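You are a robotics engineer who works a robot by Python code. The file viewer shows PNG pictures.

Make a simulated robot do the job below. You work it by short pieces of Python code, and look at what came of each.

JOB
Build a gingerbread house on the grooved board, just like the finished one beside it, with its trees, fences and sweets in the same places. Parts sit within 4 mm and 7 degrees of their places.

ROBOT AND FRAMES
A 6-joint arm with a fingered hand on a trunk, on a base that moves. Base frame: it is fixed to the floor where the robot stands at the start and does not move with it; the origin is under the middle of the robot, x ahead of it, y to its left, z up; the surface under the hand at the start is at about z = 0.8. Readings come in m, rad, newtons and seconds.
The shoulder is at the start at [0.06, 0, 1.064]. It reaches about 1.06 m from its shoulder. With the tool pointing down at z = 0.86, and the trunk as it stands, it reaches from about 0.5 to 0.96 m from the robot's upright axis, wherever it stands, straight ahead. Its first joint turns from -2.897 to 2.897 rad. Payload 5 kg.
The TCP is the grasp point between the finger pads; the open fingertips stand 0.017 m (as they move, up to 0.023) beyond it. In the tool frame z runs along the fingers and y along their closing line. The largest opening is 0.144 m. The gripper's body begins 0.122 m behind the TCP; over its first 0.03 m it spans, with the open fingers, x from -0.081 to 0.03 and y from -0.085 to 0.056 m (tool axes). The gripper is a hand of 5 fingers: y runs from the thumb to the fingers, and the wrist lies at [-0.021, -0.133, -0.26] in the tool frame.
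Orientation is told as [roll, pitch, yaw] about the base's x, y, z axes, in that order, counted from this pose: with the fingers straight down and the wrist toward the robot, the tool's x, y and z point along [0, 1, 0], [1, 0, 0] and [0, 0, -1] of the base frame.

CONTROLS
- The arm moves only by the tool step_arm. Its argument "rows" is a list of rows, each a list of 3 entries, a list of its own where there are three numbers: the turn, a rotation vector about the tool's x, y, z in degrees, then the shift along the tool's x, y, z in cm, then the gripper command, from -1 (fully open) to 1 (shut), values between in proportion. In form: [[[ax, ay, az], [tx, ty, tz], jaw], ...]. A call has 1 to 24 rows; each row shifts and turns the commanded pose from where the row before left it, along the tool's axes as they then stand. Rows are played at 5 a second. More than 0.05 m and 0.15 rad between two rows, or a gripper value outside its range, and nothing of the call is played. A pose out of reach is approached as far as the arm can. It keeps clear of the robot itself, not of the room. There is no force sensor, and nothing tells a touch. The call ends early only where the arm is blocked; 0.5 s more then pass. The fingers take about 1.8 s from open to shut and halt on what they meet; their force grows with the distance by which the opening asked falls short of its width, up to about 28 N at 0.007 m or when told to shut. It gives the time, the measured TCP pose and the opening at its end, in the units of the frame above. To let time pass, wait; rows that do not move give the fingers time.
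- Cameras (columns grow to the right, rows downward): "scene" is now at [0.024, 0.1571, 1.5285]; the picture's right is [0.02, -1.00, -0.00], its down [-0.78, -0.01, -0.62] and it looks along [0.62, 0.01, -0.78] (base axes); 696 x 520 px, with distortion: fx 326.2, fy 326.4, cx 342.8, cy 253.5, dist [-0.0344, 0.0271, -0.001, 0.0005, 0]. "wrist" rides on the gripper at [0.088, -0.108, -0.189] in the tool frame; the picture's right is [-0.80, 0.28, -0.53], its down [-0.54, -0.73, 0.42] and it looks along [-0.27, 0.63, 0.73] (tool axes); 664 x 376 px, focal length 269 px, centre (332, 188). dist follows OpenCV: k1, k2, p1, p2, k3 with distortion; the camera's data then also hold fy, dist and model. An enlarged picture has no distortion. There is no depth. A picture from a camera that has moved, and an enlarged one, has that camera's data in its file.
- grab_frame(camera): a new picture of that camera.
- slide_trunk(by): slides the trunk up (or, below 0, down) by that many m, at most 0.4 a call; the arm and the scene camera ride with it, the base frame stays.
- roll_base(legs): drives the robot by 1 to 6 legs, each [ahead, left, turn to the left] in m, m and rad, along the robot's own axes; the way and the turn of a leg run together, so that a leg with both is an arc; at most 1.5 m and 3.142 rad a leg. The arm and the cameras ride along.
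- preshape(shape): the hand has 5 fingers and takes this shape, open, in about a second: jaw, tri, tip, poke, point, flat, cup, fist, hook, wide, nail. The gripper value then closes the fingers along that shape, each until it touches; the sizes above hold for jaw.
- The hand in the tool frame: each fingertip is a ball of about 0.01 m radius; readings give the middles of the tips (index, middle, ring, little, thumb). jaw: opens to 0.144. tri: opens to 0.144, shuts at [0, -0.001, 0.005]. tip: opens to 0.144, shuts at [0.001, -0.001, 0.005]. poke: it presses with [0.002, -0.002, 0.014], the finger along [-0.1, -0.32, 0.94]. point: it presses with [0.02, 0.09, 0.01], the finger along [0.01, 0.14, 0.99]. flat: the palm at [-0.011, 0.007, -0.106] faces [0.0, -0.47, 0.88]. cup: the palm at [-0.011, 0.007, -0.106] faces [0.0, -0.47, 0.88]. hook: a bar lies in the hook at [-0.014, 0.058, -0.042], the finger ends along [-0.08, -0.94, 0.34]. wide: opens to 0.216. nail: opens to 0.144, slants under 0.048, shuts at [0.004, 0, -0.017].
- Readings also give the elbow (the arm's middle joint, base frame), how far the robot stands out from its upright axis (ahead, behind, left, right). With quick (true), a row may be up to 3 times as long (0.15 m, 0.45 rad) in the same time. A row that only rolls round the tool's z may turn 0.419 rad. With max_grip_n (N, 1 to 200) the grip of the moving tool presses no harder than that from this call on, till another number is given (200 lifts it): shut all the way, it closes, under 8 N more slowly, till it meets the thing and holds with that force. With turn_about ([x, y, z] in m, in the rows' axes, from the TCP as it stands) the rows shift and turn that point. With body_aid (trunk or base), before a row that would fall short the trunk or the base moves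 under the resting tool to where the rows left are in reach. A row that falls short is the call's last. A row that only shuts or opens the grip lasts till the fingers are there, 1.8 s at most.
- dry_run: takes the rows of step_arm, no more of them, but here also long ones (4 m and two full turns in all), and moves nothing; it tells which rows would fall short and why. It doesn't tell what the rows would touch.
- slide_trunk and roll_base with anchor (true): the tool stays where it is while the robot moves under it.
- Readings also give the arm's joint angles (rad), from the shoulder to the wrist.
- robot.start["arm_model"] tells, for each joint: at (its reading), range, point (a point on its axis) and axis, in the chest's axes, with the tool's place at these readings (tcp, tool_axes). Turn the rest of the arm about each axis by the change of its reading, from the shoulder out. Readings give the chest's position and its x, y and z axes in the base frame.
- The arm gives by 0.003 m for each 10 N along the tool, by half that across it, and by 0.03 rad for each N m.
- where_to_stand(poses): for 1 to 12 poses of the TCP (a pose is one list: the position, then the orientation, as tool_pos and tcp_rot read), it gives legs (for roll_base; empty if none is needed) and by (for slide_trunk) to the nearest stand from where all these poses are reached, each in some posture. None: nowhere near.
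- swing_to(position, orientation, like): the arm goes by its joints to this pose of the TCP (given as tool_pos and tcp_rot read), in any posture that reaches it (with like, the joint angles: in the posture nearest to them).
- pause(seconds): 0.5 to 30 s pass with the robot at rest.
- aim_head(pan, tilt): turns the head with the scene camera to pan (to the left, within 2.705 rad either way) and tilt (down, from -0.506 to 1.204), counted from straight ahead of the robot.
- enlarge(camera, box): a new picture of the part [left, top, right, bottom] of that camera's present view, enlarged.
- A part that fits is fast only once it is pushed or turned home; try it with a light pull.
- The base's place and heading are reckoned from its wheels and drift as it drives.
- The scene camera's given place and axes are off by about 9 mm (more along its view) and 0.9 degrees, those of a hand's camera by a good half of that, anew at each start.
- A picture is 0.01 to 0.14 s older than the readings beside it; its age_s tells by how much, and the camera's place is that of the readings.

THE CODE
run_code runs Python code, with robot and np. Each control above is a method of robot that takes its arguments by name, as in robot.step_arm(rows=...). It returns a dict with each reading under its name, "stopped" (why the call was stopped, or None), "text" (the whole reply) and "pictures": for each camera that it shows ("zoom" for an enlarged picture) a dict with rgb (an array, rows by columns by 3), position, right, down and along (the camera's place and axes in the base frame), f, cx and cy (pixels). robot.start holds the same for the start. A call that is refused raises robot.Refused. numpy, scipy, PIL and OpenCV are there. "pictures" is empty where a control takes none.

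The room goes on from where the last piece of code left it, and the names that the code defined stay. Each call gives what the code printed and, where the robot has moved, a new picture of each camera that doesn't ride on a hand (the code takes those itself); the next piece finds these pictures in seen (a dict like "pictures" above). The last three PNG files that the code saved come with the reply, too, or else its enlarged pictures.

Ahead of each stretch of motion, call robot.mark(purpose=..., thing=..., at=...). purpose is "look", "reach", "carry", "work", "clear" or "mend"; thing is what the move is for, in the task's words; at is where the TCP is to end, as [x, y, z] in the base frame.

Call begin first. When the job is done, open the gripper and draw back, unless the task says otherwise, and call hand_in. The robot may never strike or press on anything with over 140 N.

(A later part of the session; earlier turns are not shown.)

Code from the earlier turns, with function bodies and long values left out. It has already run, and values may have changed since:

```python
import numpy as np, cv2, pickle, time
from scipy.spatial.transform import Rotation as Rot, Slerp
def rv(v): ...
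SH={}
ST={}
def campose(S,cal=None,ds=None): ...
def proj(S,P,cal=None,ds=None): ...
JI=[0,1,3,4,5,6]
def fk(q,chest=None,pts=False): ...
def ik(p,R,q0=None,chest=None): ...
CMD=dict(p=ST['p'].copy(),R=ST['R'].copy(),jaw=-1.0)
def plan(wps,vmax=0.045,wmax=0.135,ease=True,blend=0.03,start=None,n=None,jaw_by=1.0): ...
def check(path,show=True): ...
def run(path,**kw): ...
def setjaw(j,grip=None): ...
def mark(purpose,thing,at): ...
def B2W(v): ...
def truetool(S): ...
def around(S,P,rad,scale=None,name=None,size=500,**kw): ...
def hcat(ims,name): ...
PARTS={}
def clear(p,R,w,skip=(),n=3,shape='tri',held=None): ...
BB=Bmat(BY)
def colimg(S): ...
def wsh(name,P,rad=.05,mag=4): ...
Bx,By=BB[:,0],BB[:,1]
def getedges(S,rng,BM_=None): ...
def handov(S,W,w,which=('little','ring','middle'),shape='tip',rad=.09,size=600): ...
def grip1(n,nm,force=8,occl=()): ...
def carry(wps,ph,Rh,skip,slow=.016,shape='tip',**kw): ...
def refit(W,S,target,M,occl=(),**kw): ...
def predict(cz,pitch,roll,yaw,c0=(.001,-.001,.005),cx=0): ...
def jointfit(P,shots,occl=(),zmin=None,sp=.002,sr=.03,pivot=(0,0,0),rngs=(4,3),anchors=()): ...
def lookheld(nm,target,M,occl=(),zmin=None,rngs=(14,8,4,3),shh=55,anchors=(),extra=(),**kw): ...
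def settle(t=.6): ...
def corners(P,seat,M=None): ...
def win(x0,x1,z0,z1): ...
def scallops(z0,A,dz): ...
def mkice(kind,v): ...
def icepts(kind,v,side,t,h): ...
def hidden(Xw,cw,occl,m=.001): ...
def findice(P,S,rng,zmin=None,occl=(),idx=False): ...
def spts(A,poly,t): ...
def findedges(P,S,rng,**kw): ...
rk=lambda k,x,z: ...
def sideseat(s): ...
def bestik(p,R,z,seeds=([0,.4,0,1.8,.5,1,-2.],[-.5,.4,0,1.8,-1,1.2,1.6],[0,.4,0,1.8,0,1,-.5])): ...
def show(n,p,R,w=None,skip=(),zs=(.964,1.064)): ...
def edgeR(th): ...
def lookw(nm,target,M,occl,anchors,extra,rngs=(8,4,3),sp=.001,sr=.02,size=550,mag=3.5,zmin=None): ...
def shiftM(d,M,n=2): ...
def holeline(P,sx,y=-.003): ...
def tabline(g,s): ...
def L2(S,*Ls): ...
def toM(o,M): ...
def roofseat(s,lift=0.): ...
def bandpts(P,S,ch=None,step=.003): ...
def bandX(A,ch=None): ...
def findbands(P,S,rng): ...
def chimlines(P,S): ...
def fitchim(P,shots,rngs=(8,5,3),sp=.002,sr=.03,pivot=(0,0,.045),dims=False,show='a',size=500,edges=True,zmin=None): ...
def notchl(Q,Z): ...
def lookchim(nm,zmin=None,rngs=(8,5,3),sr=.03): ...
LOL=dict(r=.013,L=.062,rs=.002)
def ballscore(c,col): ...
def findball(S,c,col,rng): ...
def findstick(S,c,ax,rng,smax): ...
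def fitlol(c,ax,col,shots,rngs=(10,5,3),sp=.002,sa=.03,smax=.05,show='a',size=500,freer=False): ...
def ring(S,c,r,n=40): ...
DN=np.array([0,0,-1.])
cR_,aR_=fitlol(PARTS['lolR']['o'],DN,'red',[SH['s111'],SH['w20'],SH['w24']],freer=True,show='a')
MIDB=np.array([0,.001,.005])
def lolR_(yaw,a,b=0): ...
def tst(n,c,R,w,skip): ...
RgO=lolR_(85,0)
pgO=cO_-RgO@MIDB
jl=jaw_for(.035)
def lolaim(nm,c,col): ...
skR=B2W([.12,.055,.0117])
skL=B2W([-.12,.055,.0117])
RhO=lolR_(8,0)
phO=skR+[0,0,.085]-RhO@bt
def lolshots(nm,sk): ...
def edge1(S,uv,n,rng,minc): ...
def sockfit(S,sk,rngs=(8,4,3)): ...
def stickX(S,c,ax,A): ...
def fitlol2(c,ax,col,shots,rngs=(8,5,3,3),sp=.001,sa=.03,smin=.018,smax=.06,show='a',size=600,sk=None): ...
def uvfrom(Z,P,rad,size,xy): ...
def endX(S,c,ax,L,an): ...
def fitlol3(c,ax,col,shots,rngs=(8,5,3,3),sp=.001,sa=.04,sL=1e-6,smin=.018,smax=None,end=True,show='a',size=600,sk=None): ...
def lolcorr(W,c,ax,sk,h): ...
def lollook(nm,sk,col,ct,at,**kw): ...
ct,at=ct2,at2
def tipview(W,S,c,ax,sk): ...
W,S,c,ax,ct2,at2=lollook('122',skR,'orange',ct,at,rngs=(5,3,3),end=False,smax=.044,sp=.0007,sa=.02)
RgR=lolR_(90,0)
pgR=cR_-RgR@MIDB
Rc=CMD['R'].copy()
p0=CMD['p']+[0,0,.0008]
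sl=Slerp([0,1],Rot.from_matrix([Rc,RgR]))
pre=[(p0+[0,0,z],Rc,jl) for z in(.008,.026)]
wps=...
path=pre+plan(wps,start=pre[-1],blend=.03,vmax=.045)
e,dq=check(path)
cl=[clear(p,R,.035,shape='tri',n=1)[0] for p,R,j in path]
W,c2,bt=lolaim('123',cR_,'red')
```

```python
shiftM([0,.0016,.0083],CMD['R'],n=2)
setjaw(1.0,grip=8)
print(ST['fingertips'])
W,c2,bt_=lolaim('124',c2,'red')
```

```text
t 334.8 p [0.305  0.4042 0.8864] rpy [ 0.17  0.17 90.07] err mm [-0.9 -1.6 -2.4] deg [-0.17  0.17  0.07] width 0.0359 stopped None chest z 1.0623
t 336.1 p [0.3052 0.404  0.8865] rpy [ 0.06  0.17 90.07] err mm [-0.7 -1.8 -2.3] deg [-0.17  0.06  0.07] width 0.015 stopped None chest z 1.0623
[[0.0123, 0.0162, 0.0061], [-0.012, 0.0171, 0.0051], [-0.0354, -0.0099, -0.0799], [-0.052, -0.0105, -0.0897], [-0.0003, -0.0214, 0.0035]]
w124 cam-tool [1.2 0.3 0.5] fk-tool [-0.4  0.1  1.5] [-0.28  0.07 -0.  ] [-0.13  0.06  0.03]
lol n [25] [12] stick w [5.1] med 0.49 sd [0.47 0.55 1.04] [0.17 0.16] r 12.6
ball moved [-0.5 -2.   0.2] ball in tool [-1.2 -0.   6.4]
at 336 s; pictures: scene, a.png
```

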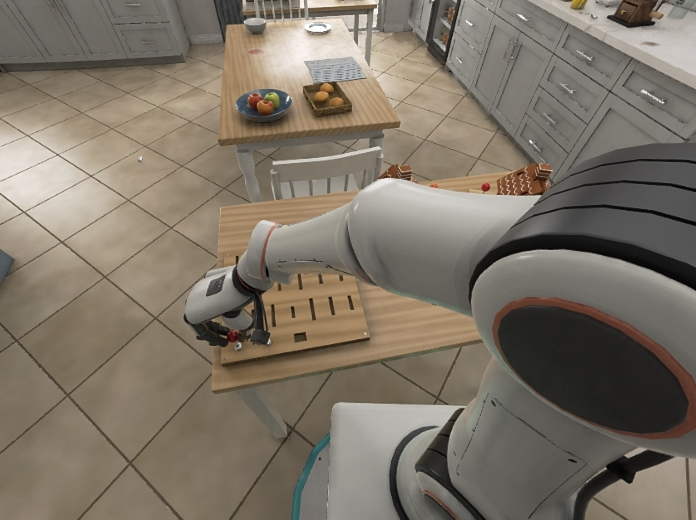

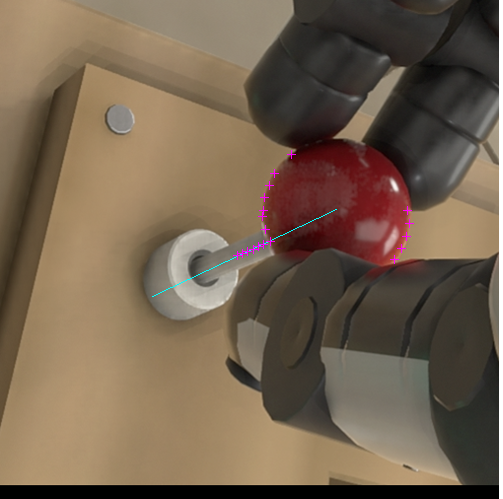

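```python
bt=np.array([-.001,.0003,.0055])
at=np.array([0,np.sin(np.radians(3.)),np.cos(np.radians(3.))])
heldL=bt+np.arange(0,.0721,.006)[:,None]*at
for yaw in(30,36):
  for b in(0,3,6):
    R=lolR_(yaw,0,-b);print(yaw,b,np.degrees((R@np.array([0,np.sin(np.radians(b)),np.cos(np.radians(b))]))@BB)[:2].round(1),clear(skL+[0,0,.051]-R@bt,R,.035,skip=['lolR'],shape='tri'),ik(skL+[0,0,.051]-R@bt,R,[-.1,.5,0,1.7,.5,.5,-1])[0].round(2))
RhR=lolR_(34,0,-3);phR=skL+[0,0,.085]-RhR@bt
Rc=CMD['R'].copy();sl=Slerp([0,1],Rot.from_matrix([Rc,RhR]));p0=CMD['p'].copy()
pre=[(p0+[0,0,z],Rc,CMD['jaw']) for z in(.003,.010,.021,.038)]
wps=[(p0+[0.005,-.003,.07],None,None),(B2W([-.22,0,.155]),sl(.85).as_matrix(),None),(phR+[0,0,.04]-Bx*.01,RhR,None),(phR,RhR,None)]
path=pre+plan(wps,start=pre[-1],blend=.025,vmax=.044)
e,dq=check(path)
cl=[clear(p,R,.02,skip=['lolR'],shape='tri',held=heldL,n=1)[0] for p,R,j in path];print(cl)
assert e<.002 and min(c[0] for c in cl[3:])>8 and np.abs(np.degrees((RhR@at)@BB)[:2]).max()<.5
mark('carry','red lollipop',skL+[0,0,.0555])
run(path);settle();print(ST['fingertips'])
W,S=lolshots('125',skL)
for Z in(W,S): sockfit(Z,skL)
def axsearch(c0,shots):
    best=None
    for dx in np.arange(-.1,.101,.0125):
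      for dy in np.arange(-.1,.101,.0125):
        a=DN+BB@[dx,dy,0];a/=np.linalg.norm(a);sc=0
        for Z in shots:
            A=np.array([(s,k) for s in np.arange(.04,.071,.002) for k in(-1,1)]);X,e=stickX(Z,c0,a,A);uv=proj(Z,X);n=proj(Z,X+A[:,1:2]*e*.001)-uv;n/=np.linalg.norm(n,axis=1)[:,None]
            ok,f,d=edge1(Z,uv,n,3,.1);sc+=np.minimum(np.linalg.norm(d,axis=1),.3).sum()
            X,U=endX(Z,c0,a,LOL['L'],np.radians(np.linspace(-50,50,9)));uv=proj(Z,X);n=proj(Z,X+U*.001)-uv;n/=np.linalg.norm(n,axis=1)[:,None]
            ok,f,d=edge1(Z,uv,n,3,.1);sc+=np.minimum(np.linalg.norm(d,axis=1),.3).sum()
        if best is None or sc>best[0]: best=(sc,a)
    return best[1]
tp,tR=truetool(W);c0=tp+tR@bt
c,ax=fitlol3(c0,axsearch(c0,[W,S]),'red',[W,S],rngs=(10,6,4,3,3),sk=skL)
ct,at=(c-tp)@tR,ax@tR;print('in tool',(ct*1000).round(1),np.degrees(at)[:2].round(1))
```

```text
30 0 [0. 0.] [(14.4, 'g4', 'little'), (18.5, 'r6', 'thumb'), (36.4, 's2', 'little')] [-0.09  0.51  0.    1.67  0.51  0.51 -1.07]
30 3 [0. 0.] [(15.0, 'g4', 'little'), (19.0, 'r6', 'thumb'), (35.2, 's2', 'little')] [-0.1   0.53  0.    1.62  0.36  0.57 -0.96]
30 6 [ 0. -0.] [(15.9, 'g4', 'little'), (19.3, 'r6', 'thumb'), (34.0, 's2', 'little')] [-0.11  0.56  0.    1.56  0.24  0.65 -0.87]
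36 0 [0. 0.] [(15.4, 'r6', 'thumb'), (18.0, 'g4', 'little'), (33.9, 'g1', 'thumb')] [-0.07  0.53  0.    1.64  0.56  0.6  -1.26]
36 3 [0. 0.] [(16.0, 'r6', 'thumb'), (19.1, 'g4', 'little'), (35.9, 'g1', 'thumb')] [-0.08  0.55  0.    1.58  0.41  0.65 -1.14]
36 6 [ 0. -0.] [(16.4, 'r6', 'thumb'), (20.2, 'g4', 'little'), (35.9, 's2', 'little')] [-0.09  0.58  0.    1.53  0.29  0.71 -1.05]
rows 19 ikerr 0.0000 max dq 0.09 min|q6| 0.60 qend [-0.09  0.5   0.    1.57  0.33  0.69 -1.04]
[(-4.7, 'rack', 'HELD'), (2.3, 'rack', 'HELD'), (13.3, 'rack', 'HELD'), (30.3, 'rack', 'HELD'), (50.5, 'rack', 'HELD'), (63.7, 'rack', 'HELD'), (65.6, 'rack', 'HELD'), (67.4, 'rack', 'HELD'), (69.3, 'rack', 'HELD'), (71.1, 'rack', 'HELD'), (73.0, 'rack', 'HELD'), (74.8, 'rack', 'HELD'), (76.7, 'rack', 'HELD'), (78.5, 'rack', 'HELD'), (78.2, 'rack', 'HELD'), (71.6, 'sock-1', 'HELD'), (48.6, 'sock-1', 'HELD'), (26.8, 'sock-1', 'HELD'), (12.7, 'sock-1', 'HELD')]
t 341.0 p [0.728  0.1371 0.9239] rpy [-0.46  2.98 34.03] err mm [-1.1  0.1  0.7] deg [-0.37 -0.27  0.06] width 0.0149 stopped None chest z 1.0614
[[0.0133, 0.0153, 0.006], [-0.0118, 0.0159, 0.0057], [-0.0353, -0.0061, -0.0934], [-0.052, -0.0076, -0.0993], [0.0004, -0.022, 0.0031]]
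w125 cam-tool [-0.6  0.6 -1.6] fk-tool [-0.   0.1  1.3] [-0.09  0.22 -0.13] [-0.04 -0.13 -0.07]
w125 socket n 52 off [-0.87  0.42] med 0.50
s125 socket n 60 off [0.   0.19] med 0.23
lol n [23, 16] [90, 90] [10, 14] med 0.26 L 72.0 sd [0.35 0.08 0.47 0.  ] [0.09 0.14]
ball [ 0.1 -2.3 85.9] tilt deg [-0.4  0.2] TIP [-0.43 -2.11 13.86]
in tool [-0.5 -0.6  5.1] [0.9 3.3]
at 342 s; pictures: scene, a.png
```

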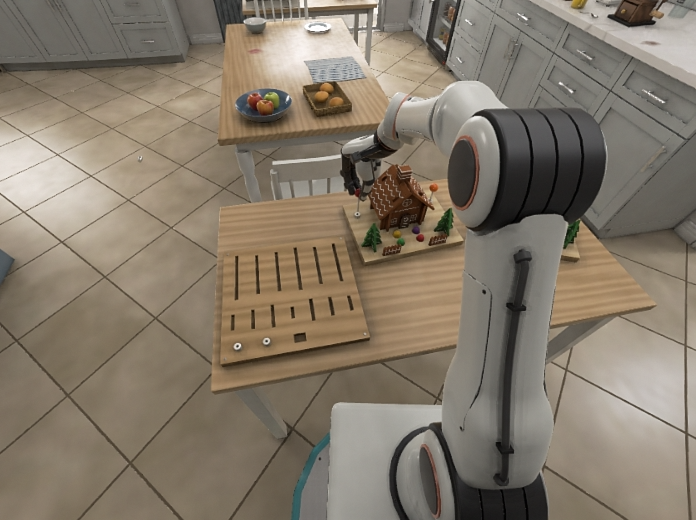

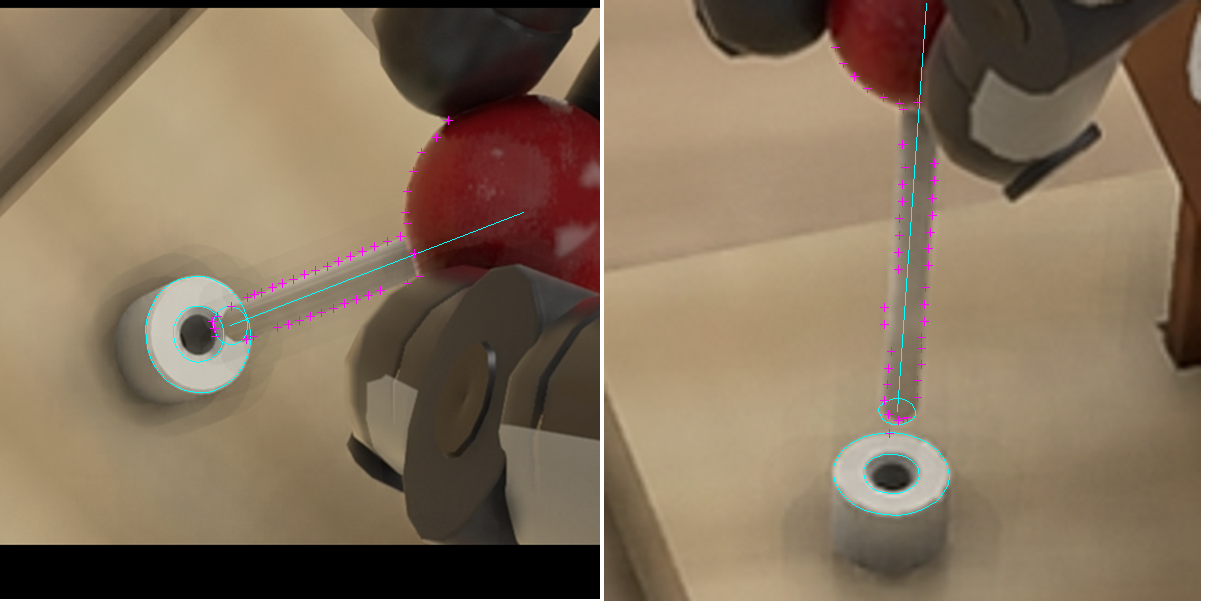

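```python
e=c+ax*LOL['L']
hcat([around(Z,e,.009,size=450,lines=[ring(Z,e,.0025)]) for Z in(W,S)]+[around(Z,e,.009,size=450) for Z in(W,S)],'b')
```

```text
at 342 s; pictures: b.png
```

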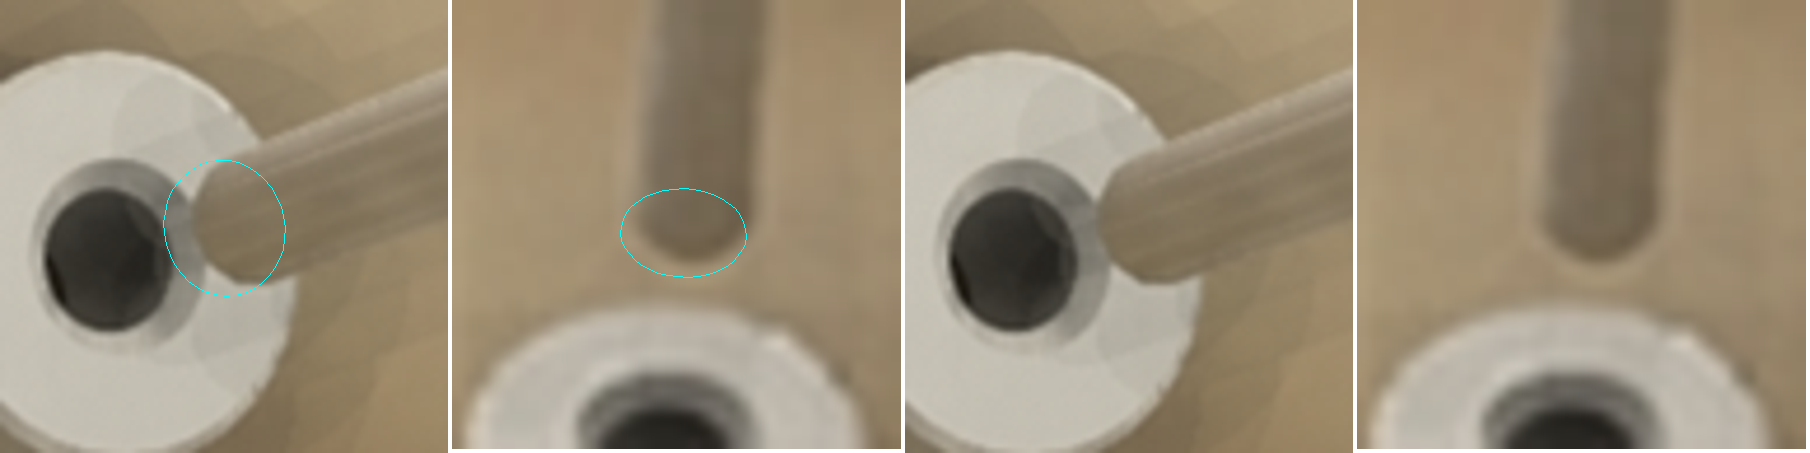

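```python
u=e-campose(W)[0];u[2]=0;u/=np.linalg.norm(u)
e2=e+u*.0012;a2=(e2-c)/np.linalg.norm(e2-c)
c,ax=fitlol3(c,a2,'red',[W,S],rngs=(2.5,2.5,2),sk=skL,show=None)
ct,at=(c-tp)@tR,ax@tR;print('in tool',(ct*1000).round(1),np.degrees(at)[:2].round(1))
e=c+ax*LOL['L']
hcat([around(Z,e,.009,size=450,lines=[ring(Z,e,.0025)]) for Z in(W,S)],'b')
```

```text
lol n [20, 17] [86, 72] [15, 15] med 0.18 L 72.0 sd [0.24 0.07 0.31 0.  ] [0.08 0.11]
ball [ 0.1 -2.3 85.6] tilt deg [0.1 1.1] TIP [ 0.21 -0.84 13.66]
in tool [-0.6 -0.5  5.3] [0.1 4.1]
at 342 s; pictures: b.png
```

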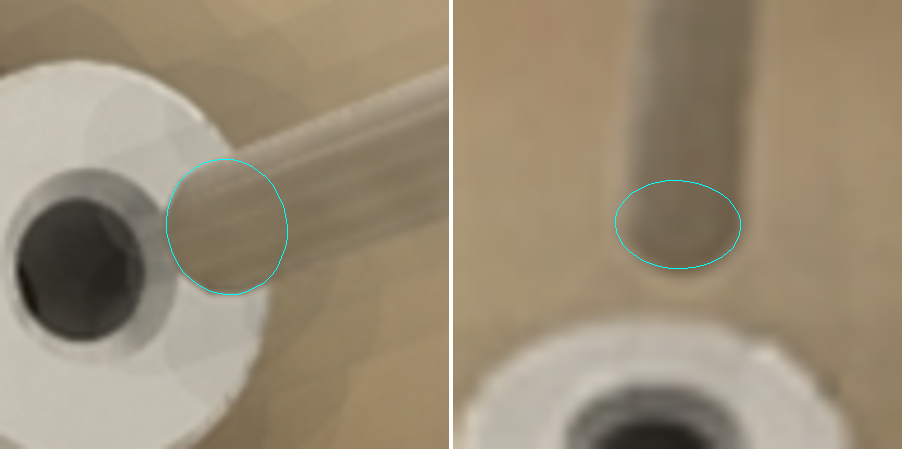

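```python
p,R=lolcorr(W,c,ax,skL,.002);print((p-CMD['p'])@BB*1000)
p0,Rc=CMD['p'].copy(),CMD['R'].copy();d=p-p0;sl=Slerp([0,1],Rot.from_matrix([Rc,R]))
run([(p0+d*[a,a,b],sl(a).as_matrix(),CMD['jaw']) for a,b in((.5,.25),(.9,.6),(1,.88),(1,1))]);settle()
W,S,c,ax,ct2,at2=lollook('126',skL,'red',ct,at,rngs=(4,3,3),end=False,smax=.068,sp=.0004,sa=.006,show=None)
tipview(W,S,c,ax,skL)
```

```text
[ -0.1183   2.3614 -11.6561]
t 342.7 p [0.7308 0.1371 0.9113] rpy [ 0.06  4.13 34.15] err mm [-0.5 -0.7 -0.3] deg [-0.32 -0.14  0.15] width 0.0149 stopped None chest z 1.0614
w126 cam-tool [0.8 0.3 0.4] fk-tool [0.6 1.  1.7] [-0.08  0.07 -0.  ] [ 0.07 -0.17 -0.06]
w126 socket n 42 off [0.17 0.52] med 0.63
s126 socket n 51 off [0.01 0.25] med 0.22
lol n [24, 15] [79, 86] [0, 0] med 0.17 L 72.0 sd [0.21 0.08 0.3  0.  ] [0.11 0.32]
ball [-0.2  0.9 74. ] tilt deg [-0.1 -0. ] TIP [-0.3   0.93  1.99]
in tool [-0.6 -0.4  5.3] [0.1 4.1] true-cmd [ 0.1 -0.5  0.4]
at 343 s; pictures: scene, b.png
```

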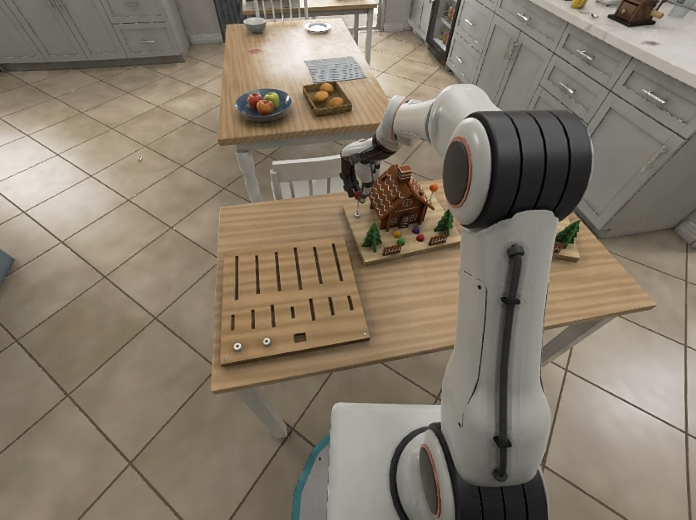

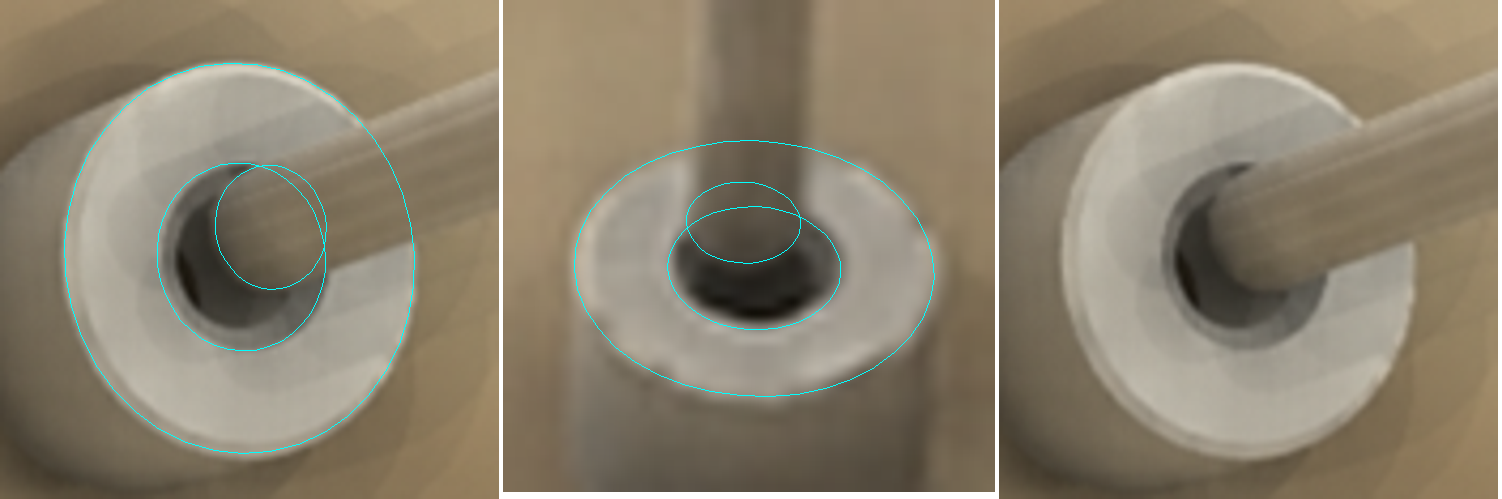

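```python
ct,at=ct2,at2
p0=CMD['p'].copy()
run([(p0+BB@[.0004,-.0007,-z],CMD['R'],CMD['jaw']) for z in(.0006,.002,.0036,.005)]);settle()
W,S,c,ax,ct2,at2=lollook('127',skL,'red',ct,at,rngs=(4,3,3),end=False,smax=.062,sp=.0005,sa=.015,show=None)
tipview(W,S,c,ax,skL)
```

```text
t 344.6 p [0.7308 0.1371 0.9089] rpy [ 0.    4.01 34.15] err mm [ 0.1 -0.1  2.3] deg [-0.3  -0.26  0.15] width 0.0158 stopped None chest z 1.0615
w127 cam-tool [0.4 0.7 0.2] fk-tool [0.7 0.8 1.8] [-0.09  0.15 -0.02] [ 0.07 -0.03 -0.08]
w127 socket n 47 off [-0.75 -0.65] med 0.48
s127 socket n 52 off [-0.01  0.12] med 0.24
lol n [20, 16] [63, 74] [0, 0] med 0.16 L 72.0 sd [0.26 0.09 0.36 0.  ] [0.16 0.71]
ball [ 0.4  2.6 72.2] tilt deg [0.9 0.2] TIP [1.62 2.91 0.23]
in tool [-0.8  0.   5. ] [-1.  4.] true-cmd [0.3 1.4 3.3]
at 345 s; pictures: scene, b.png
```

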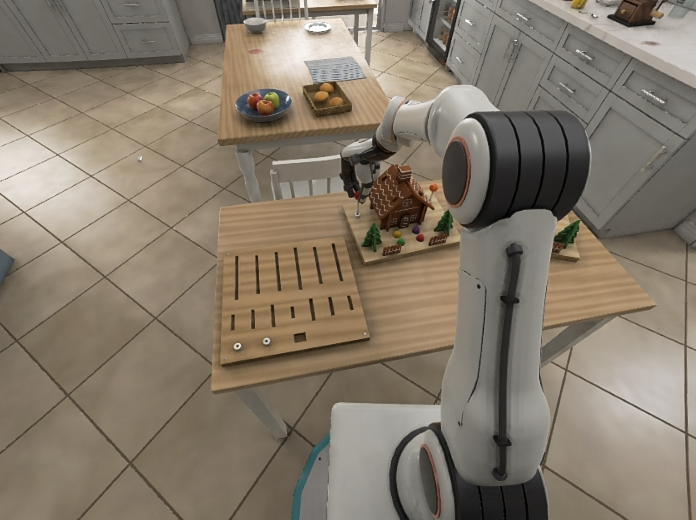

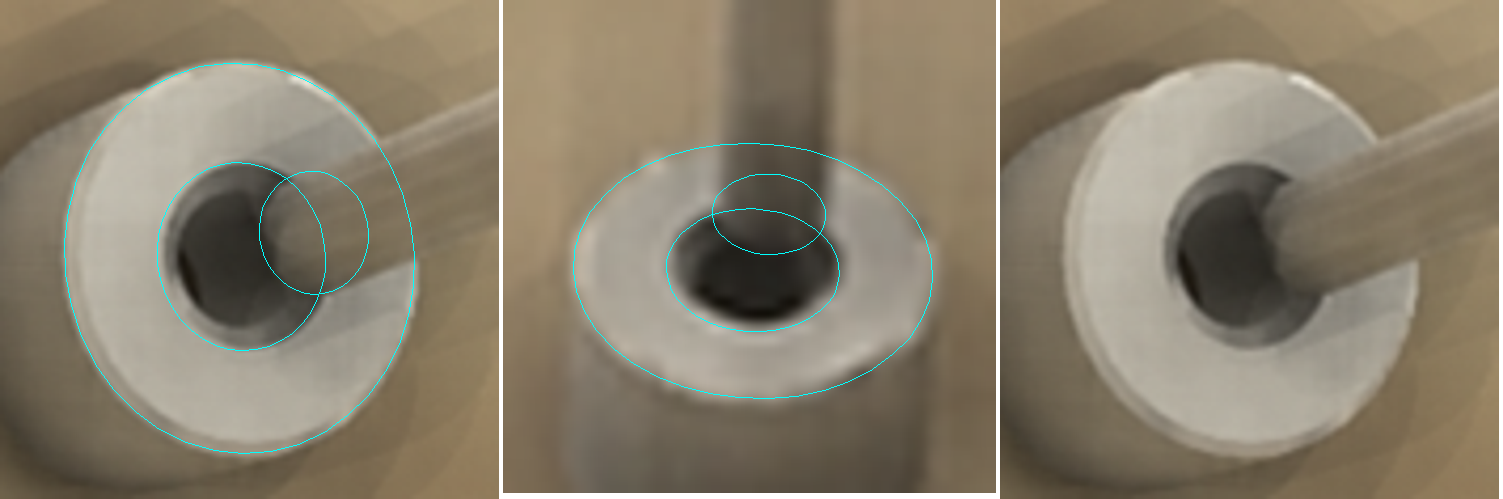

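```python
print([k for k in W.keys()])
np.set_printoptions(linewidth=160)
q=np.array(ST['joint angles']);qc,e_=ik(CMD['p'],CMD['R'],q);print('q',q,'q-qc mrad',((q-qc)*1000).round(1))
for k in('w116','w117','w118','w119','w120','w121','w122','w125','w126','w127'):
    Z=SH[k]
    for kk in Z:
        if kk in('q','joints','joint angles'): print(k,np.array(Z[kk]).round(4))
def dq(d,w=(0,0,0)):
    q2,_=ik(CMD['p']+BB@np.array(d)*1e-3,rv(BB@np.radians(w))@CMD['R'],qc);return ((q2-qc)*1000)[JI].round(2)
print('down',dq([0,0,-1]),'right',dq([1,0,0]),'back',dq([0,1,0]),'rx',dq([0,0,0],[1,0,0]),'ry',dq([0,0,0],[0,1,0]),'rz',dq([0,0,0],[0,0,1]),sep='\n')
tipT=ct+at*LOL['L']
def tipw(q): p,R=fk(q);return p+R@tipT
print('tip mm per mrad');
for i in JI:
    d=np.zeros(7);d[i]=1e-3;print(i,((tipw(qc+d)-tipw(qc))@BB*1000).round(2))
```

```text
['name', 'cam', 'rgb', 'f', 'cx', 'cy', 'pos', 'R', 'state', 'pos0', 'R0', 'tp', 'tR', 'lc']
q [-0.094  0.532  0.     1.552  0.309  0.691 -1.021] q-qc mrad [ -3.3  -5.    0.   -2.8 -10.4   0.9   8.5]
down
[-0.    1.19  0.79  1.96 -2.04 -1.13]
right
[ 1.66  0.54 -0.84  0.52  1.12 -2.3 ]
back
[-0.35  2.57 -4.04 -1.62  1.35  1.35]
rx
[  1.64  -9.75  20.2   34.09 -26.33 -22.34]
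ry
[  7.76   3.76  -3.22  24.9   11.91 -24.13]
rz
[  2.62   3.5   -5.5    7.69  11.91 -28.61]
tip mm per mrad
0 [ 0.68 -0.07  0.  ]
1 [-0.05 -0.23 -0.68]
3 [-0.11 -0.51 -0.46]
4 [-0.24  0.09  0.07]
5 [-0.25 -0.24 -0.03]
6 [-0.09 -0.01  0.01]
at 345 s; pictures: none, as the robot has not moved
```

```python
print(type(W['state']), list(W['state'].keys()) if isinstance(W['state'],dict) else W['state'])
def qof(k):
    s=SH[k]['state']
    return (np.array(s['joint angles']),np.array(s['chest position'])) if isinstance(s,dict) else None
try:
    for k,(p,R) in dict(w116=(phO,RhO),w125=(phR,RhR),w126=(p0,CMD['R']),w127=(CMD['p'],CMD['R']),w123=(pgR+[0,0,.01],RgR),w114=(pgO+[0,0,.01],RgO)).items():
        q,ch=qof(k);qc_,_=ik(p,R,q,chest=ch);print(k,(qc_*1000)[JI].round(1),((q-qc_)*1000)[JI].round(1))
except Exception as e: print(e)
for k in('w125','w126','w127'):
    Z=SH[k];q,_=ik(Z['tp'],Z['tR'],qc);t=truetool(Z);q2,_=ik(t[0],t[1],qc);print(k,'from tcp reading',(q*1000)[JI].round(1),'from camera',(q2*1000)[JI].round(1))
for p,R in((phR,RhR),(p0,CMD['R']),(CMD['p'],CMD['R'])): print('cmd',(ik(p,R,qc)[0]*1000)[JI].round(1))
```

```text
<class 'dict'> ['stopped', 'text', 't', 'tool_pos', 'tcp_rot', 'width', 'shape', 'fingertips', 'joint angles', 'elbow', 'trunk travel left (down, up)', 'robot x, y, heading', 'stands out', 'chest position', 'chest axes', 'head pan, tilt', 'p', 'R', "joints allow a turn about the tool's z of"]
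w116 [ 215.5  620.2 1407.1  260.1  624.8 -814.3] [ -0.5  -4.2  -4.1 -10.1   3.2   1.3]
w125 [  -89.1   500.7  1572.4   325.1   690.8 -1034.8] [-3.9 -8.7  8.6 -6.1 -9.8  4.8]
w126 [  -91.5   531.6  1550.    309.    700.3 -1022.6] [-2.5 -4.6  3.  -4.  -5.3  3.6]
w127 [  -90.7   537.   1554.8   319.4   690.1 -1029.5] [ -3.3  -5.   -2.8 -10.4   0.9   8.5]
w123 [ -790.9    49.3  2288.9   832.6   615.7 -1746.7] [ -0.1  -0.3  -0.9 -10.6   2.3   6.7]
w114 [ -646.4   -55.5  2405.2   836.4   648.7 -1817.2] [ -7.6  -3.5   4.8   3.6 -11.7   7.2]
w125 from tcp reading [  -93.3   495.9  1577.9   317.2   682.9 -1028.6] from camera [  -91.7   495.3  1578.9   318.4   683.3 -1031.2]
w126 from tcp reading [  -93.6   530.3  1549.7   301.6   697.9 -1018.5] from camera [  -93.6   529.4  1551.7   302.7   696.7 -1019. ]
w127 from tcp reading [  -94.    533.3  1552.3   307.9   690.8 -1021.4] from camera [  -93.    534.5  1549.5   306.8   693.  -1021.9]
cmd [  -89.2   501.8  1570.8   324.5   691.3 -1034.3]
cmd [  -91.6   532.7  1548.3   308.3   700.8 -1022.1]
cmd [  -90.7   537.   1554.8   319.4   690.1 -1029.5]
at 345 s; pictures: none, as the robot has not moved
```

```python
mark('mend','red lollipop',skL+[0,0,.079])
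ct,at=ct2,at2
p0,Rc=CMD['p'].copy(),CMD['R'].copy();Rn=rv(By*np.radians(.15))@Rc;j=CMD['jaw']
run([(p0+BB@[0,0,.0055],Rc,j),(p0+BB@[-.0005,-.0012,.0105],Rc,j),(p0+BB@[-.0013,-.003,.0105],Rn,j),(p0+BB@[-.0013,-.0031,.008],Rn,j),(p0+BB@[-.0013,-.0031,.0058],Rn,j),(p0+BB@[-.0013,-.0031,.0043],Rn,j)]);settle()
W,S,c,ax,ct2,at2=lollook('128',skL,'red',ct,at,rngs=(4,3,3),end=False,smax=.066,sp=.0004,sa=.01,show=None)
tipview(W,S,c,ax,skL)
q=np.array(ST['joint angles']);qc,e_=ik(CMD['p'],CMD['R'],q);print('q-qc mrad',((q-qc)*1000)[JI].round(1))
```

```text
t 346.7 p [0.7265 0.1379 0.9107] rpy [ 0.    4.13 34.15] err mm [-0.9  0.3 -0.2] deg [-0.51 -0.21  0.15] width 0.0158 stopped None chest z 1.0614
w128 cam-tool [ 1.3 -0.   0.2] fk-tool [ 1.2 -0.1  2.4] [-0.03  0.2  -0.08] [ 0.07 -0.17 -0.03]
w128 socket n 48 off [-0.5  -0.16] med 0.56
s128 socket n 50 off [0.   0.22] med 0.21
lol n [21, 16] [77, 84] [0, 0] med 0.17 L 72.0 sd [0.21 0.09 0.3  0.  ] [0.14 0.5 ]
ball [-0.9 -1.7 74. ] tilt deg [0.5 0.7] TIP [-0.24 -0.8   1.98]
in tool [-1.   0.1  5. ] [-0.8  4.7] true-cmd [ 0.1 -0.1  0.8]
q-qc mrad [-3.5 -5.7  2.9 -8.7 -5.5  7. ]
at 347 s; pictures: scene, b.png
```

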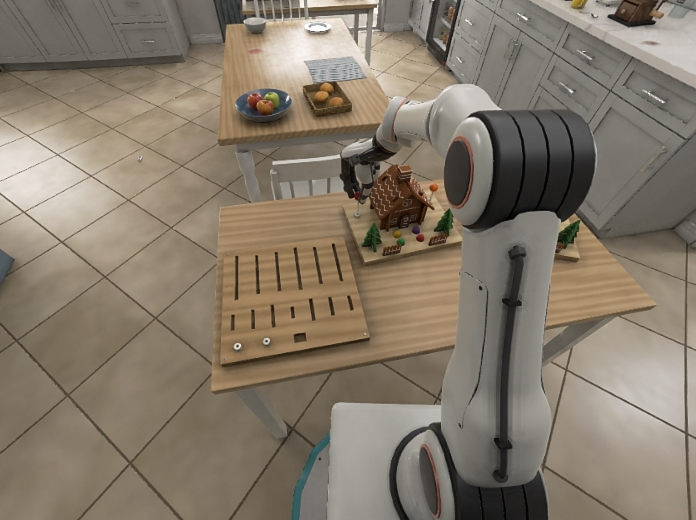

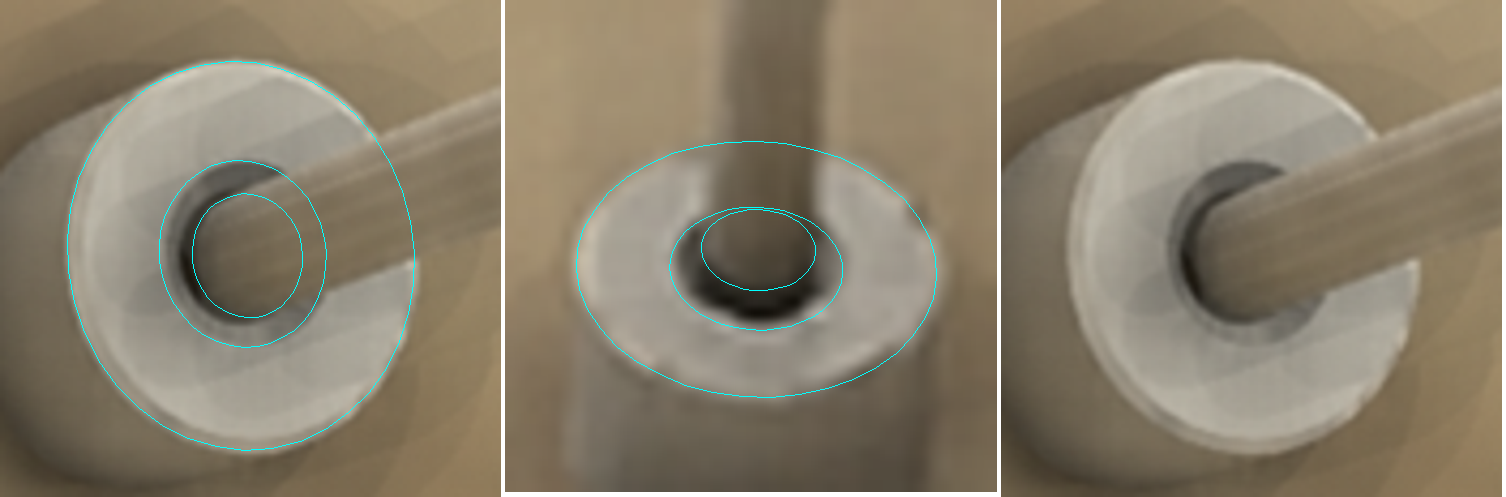

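```python
ct,at=ct2,at2
def jmove(dqs):
    qc,_=ik(CMD['p'],CMD['R'],np.array(ST['joint angles']));pa,Ra=fk(qc);path=[]
    for d in dqs:
        q=qc.copy();q[JI]+=np.array(d)*1e-3;pb,Rb=fk(q);path.append((CMD['p']+pb-pa,Rb@Ra.T@CMD['R'],CMD['jaw']))
    print('cmd shift',((path[-1][0]-CMD['p'])@BB*1000).round(1))
    return run(path)
q_b=np.array(ST['joint angles'])
jmove([(0,1.,0,4,-8,-3),(0,2.6,0,5.5,-11.5,-5)]);settle()
W,S,c,ax,ct2,at2=lollook('129',skL,'red',ct,at,rngs=(4,3,3),end=False,smax=.064,sp=.0004,sa=.008,show=None)
tipview(W,S,c,ax,skL)
q=np.array(ST['joint angles']);qc,e_=ik(CMD['p'],CMD['R'],q);print('moved',((q-q_b)*1000)[JI].round(1),'q-qc mrad',((q-qc)*1000)[JI].round(1))
```

```text
cmd shift [ 1.4  2.1 -1.1]
t 348.1 p [0.73   0.1367 0.9096] rpy [-0.23  3.84 34.15] err mm [ 0.1 -0.1 -0.2] deg [-0.34 -0.09  0.07] width 0.0158 stopped None chest z 1.0614
w129 cam-tool [-0.3 -0.4  0.1] fk-tool [0.7 0.  3.1] [-0.06  0.04  0.01] [ 0.08 -0.27 -0.06]
w129 socket n 44 off [0.26 0.22] med 0.56
s129 socket n 51 off [0.03 0.25] med 0.24
lol n [21, 15] [71, 81] [0, 0] med 0.17 L 72.0 sd [0.21 0.08 0.29 0.  ] [0.12 0.42]
ball [ 0.3  0.5 72.8] tilt deg [0.7 1.3] TIP [1.16 2.16 0.85]
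in tool [-1.1  0.1  5. ] [-0.7  4.8] true-cmd [-0.2  0.   0.8]
moved [  1.   3.  -2.   7. -10.  -5.] q-qc mrad [-2.5 -5.3  0.9 -7.2 -4.   7. ]
at 349 s; pictures: scene, b.png
```

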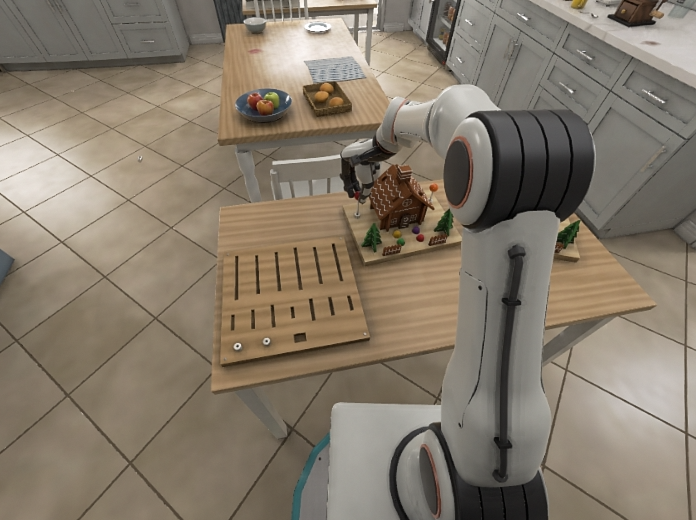

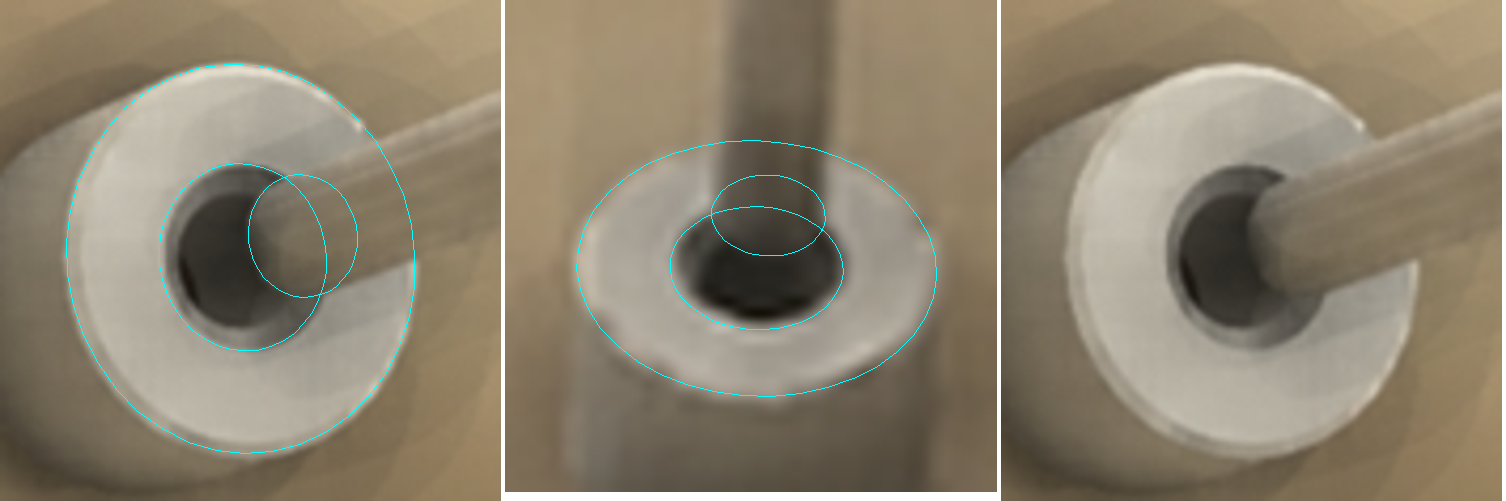

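```python
ct,at=ct2,at2
p,R=lolcorr(W,c,ax,skL,.0012);print((p-CMD['p'])@BB*1000)
sl=Slerp([0,1],Rot.from_matrix([CMD['R'],R]));p0=CMD['p'].copy()
run([((p0+p)/2+[0,0,.0004],sl(.5).as_matrix(),CMD['jaw']),(p,R,CMD['jaw'])]);settle()
W,S,c,ax,ct2,at2=lollook('130',skL,'red',ct,at,rngs=(4,3,3),end=False,smax=.064,sp=.0004,sa=.008,show=None)
tipview(W,S,c,ax,skL)
q=np.array(ST['joint angles']);qc,e_=ik(CMD['p'],CMD['R'],q);print('q-qc mrad',((q-qc)*1000)[JI].round(1))
```

```text
[-0.2737 -0.4271  0.3831]
t 349.6 p [0.7303 0.1374 0.9107] rpy [ 1.09  4.87 34.09] err mm [0.9 0.4 0.5] deg [-0.09  0.07 -0.08] width 0.0158 stopped None chest z 1.0614
w130 cam-tool [-1.6 -1.  -0.1] fk-tool [-1.1 -1.   1.7] [-0.08  0.16  0.16] [ 0.09 -0.04  0.01]
w130 socket n 40 off [-0.16  0.31] med 0.47
s130 socket n 42 off [-0.03  0.25] med 0.22
lol n [22, 15] [73, 83] [0, 0] med 0.31 L 72.0 sd [0.21 0.09 0.3  0.  ] [0.14 0.42]
ball [ 0.5 -0.2 73.4] tilt deg [-0.6 -0.3] TIP [-0.2  -0.59  1.44]
in tool [-1.   0.2  5. ] [-0.5  4.8] true-cmd [ 0.4 -0.2  1. ]
q-qc mrad [ 0.8 -2.8 -1.7 -4.7  5.2  3.1]
at 350 s; pictures: scene, b.png
```

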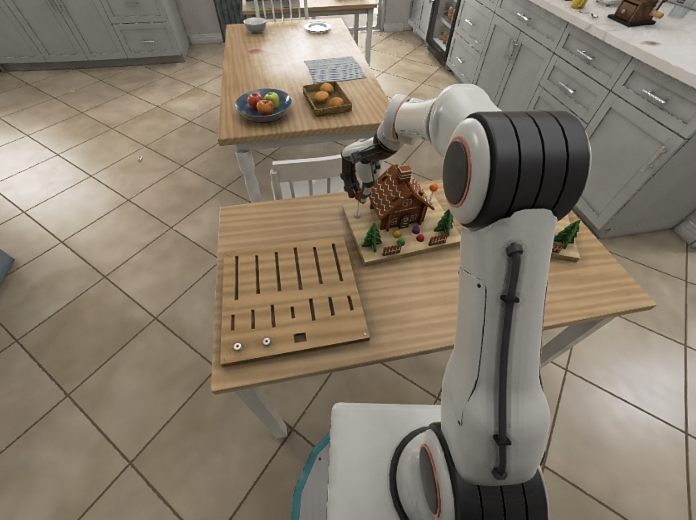

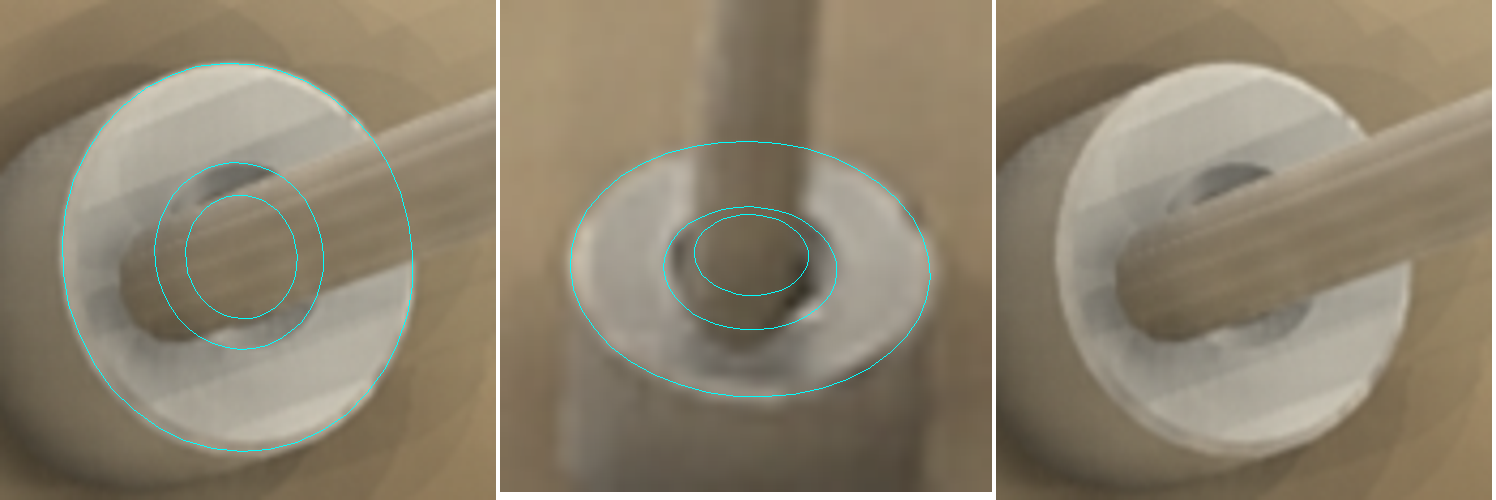

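```python
W2=wsh('w131',[skL+[0,0,.09],skL-[0,0,.012]],.025,mag=6)
for k in('w116','w117','w118','w119','w120','w121','w122','w124','w125','w126','w127','w128','w129','w130','w131'):
    s=SH[k]['state'];f=np.array(s['fingertips'])*1000;print(k,s['t'],s['width'],f[0],f[1],f[4])
ims=[]
for k in('w125','w126','w127','w128','w129','w130','w131'):
    Z=SH[k];tp,tR=truetool(Z);P_=tp+tR@np.array([-.001,.005,.05]);ims.append(around(Z,P_,.035,size=260))
hcat(ims,'a')
hcat([around(SH[k],truetool(SH[k])[0]+truetool(SH[k])[1]@np.array([0,0,.01]),.04,size=600) for k in('w129','w130')],'c')
```

```text
w131 cam-tool [-1.6 -1.  -0.1] fk-tool [-1.1 -1.   1.7] [-0.08  0.16  0.16] [ 0.09 -0.04  0.01]
w116 316.0 0.0166 [12.5 16.   4.6] [-12.5  17.6   5.3] [ -0.9 -20.8   3.5]
w117 317.8 0.0166 [12.5 16.   4.6] [-12.5  17.6   5.3] [ -0.9 -20.8   3.5]
w118 319.4 0.0174 [12.5 16.   4.6] [-12.5  17.6   5.3] [ -0.3 -20.5   3.6]
w119 320.6 0.0174 [12.5 16.   4.6] [-12.5  17.6   5.3] [ -0.3 -20.5   3.6]
w120 322.1 0.0174 [11.5 15.   6. ] [-13.4  17.8   4.8] [ -0.3 -20.5   3.6]
w121 323.5 0.0174 [11.5 15.   6. ] [-13.4  17.8   4.8] [ -0.3 -20.5   3.6]
w122 326.1 0.0174 [11.5 15.   6. ] [-13.4  17.8   4.8] [ -0.3 -20.5   3.6]
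w124 336.1 0.015 [12.3 16.2  6.1] [-12.   17.1   5.1] [ -0.3 -21.4   3.5]
w125 341.6 0.0149 [13.3 15.3  6. ] [-11.8  15.9   5.7] [  0.4 -22.    3.1]
w126 343.3 0.0149 [13.3 15.3  6. ] [-11.8  15.9   5.7] [  0.4 -22.    3.1]
w127 345.2 0.0158 [13.3 15.3  6. ] [-12.8  16.3   4.6] [  2.  -21.2   3.6]
w128 347.3 0.0158 [13.3 15.3  6. ] [-12.8  16.3   4.6] [  0.9 -20.9   3.8]
w129 348.7 0.0158 [13.3 15.3  6. ] [-12.8  16.3   4.6] [  0.9 -20.9   3.8]
w130 350.2 0.0148 [13.3 15.3  6. ] [-12.2  17.1   5.6] [  0.  -21.8   3.4]
w131 350.2 0.0148 [13.3 15.3  6. ] [-12.2  17.1   5.6] [  0.  -21.8   3.4]
at 350 s; pictures: a.png, c.png
```

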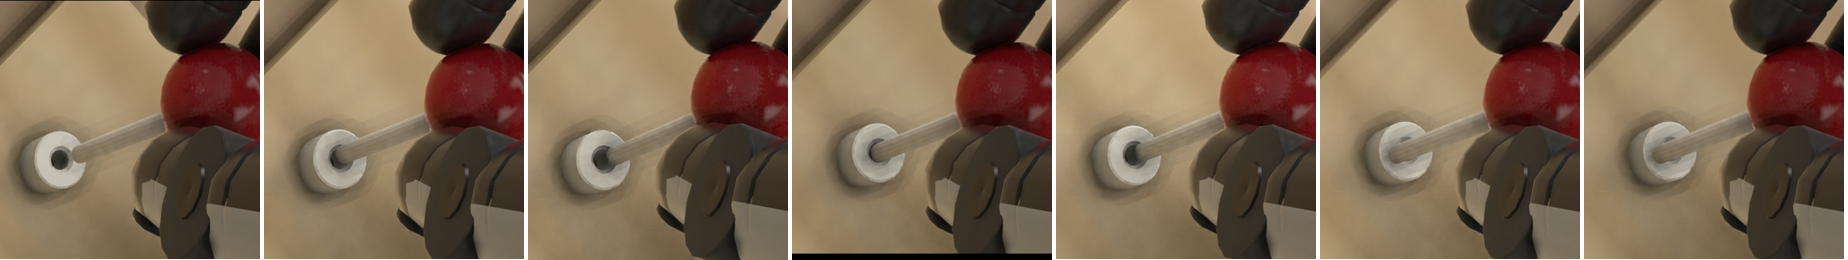

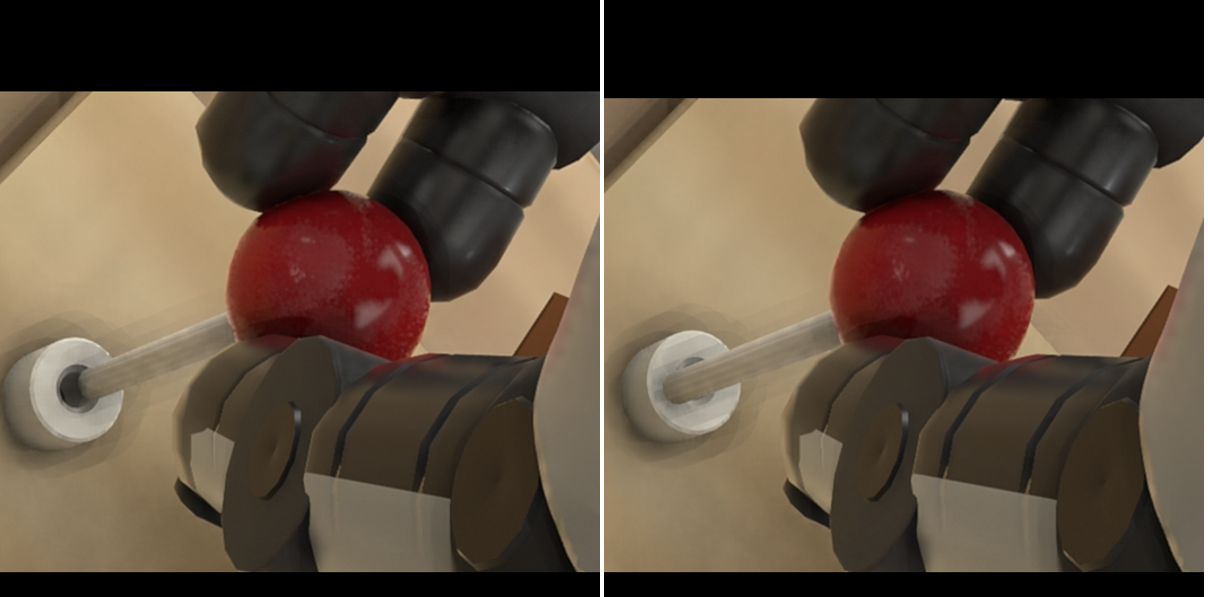

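```python
def endsearch(c,ax,shots,sk,r=.006):
    """scan the tip along and across the line of sight for the best end arc"""
    e=c+ax*LOL['L'];u=e-campose(shots[0])[0];u[2]=0;u/=np.linalg.norm(u);out=[]
    for d in np.arange(-r,r+1e-6,.00025):
        a=e+u*d-c;a/=np.linalg.norm(a);sc=[]
        for Z in shots:
            X,U=endX(Z,c,a,LOL['L'],np.radians(np.linspace(-70,70,15)));uv=proj(Z,X);n=proj(Z,X+U*.001)-uv;n/=np.linalg.norm(n,axis=1)[:,None]
            def col(q): q=(q-.5).astype(np.float32)[None];return cv2.remap(colimg(Z),q[...,0],q[...,1],cv2.INTER_LINEAR)[0]
            ci,co=col(uv-2*n),col(uv+2*n);sc.append(np.mean((ci[:,0]-ci[:,2])-(co[:,0]-co[:,2])))
        out.append((sc[0],d,a))
    b=max(out,key=lambda t:t[0]);print('end scan: shift %.2f mm score %.2f'%(b[1]*1000,b[0]));return b[2]
a2=endsearch(c,ax,[W,S],skL)
c,ax=fitlol3(c,a2,'red',[W,S],rngs=(2.5,2.5,2),sk=skL,sp=.0004,sa=.02,smax=.066,show=None)
tp,tR=truetool(W);ct,at=(c-tp)@tR,ax@tR;print('in tool',(ct*1000).round(1),np.degrees(at)[:2].round(1))
tipview(W,S,c,ax,skL)
```

```text
end scan: shift -3.25 mm score 0.15
lol n [21, 15] [80, 73] [15, 14] med 0.17 L 72.0 sd [0.17 0.07 0.23 0.  ] [0.09 0.1 ]
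ball [ 0.6 -0.2 73.4] tilt deg [-1.8 -2.6] TIP [-1.65 -3.46  1.49]
in tool [-1.   0.2  5. ] [1.3 2.9]
at 350 s; pictures: b.png
```

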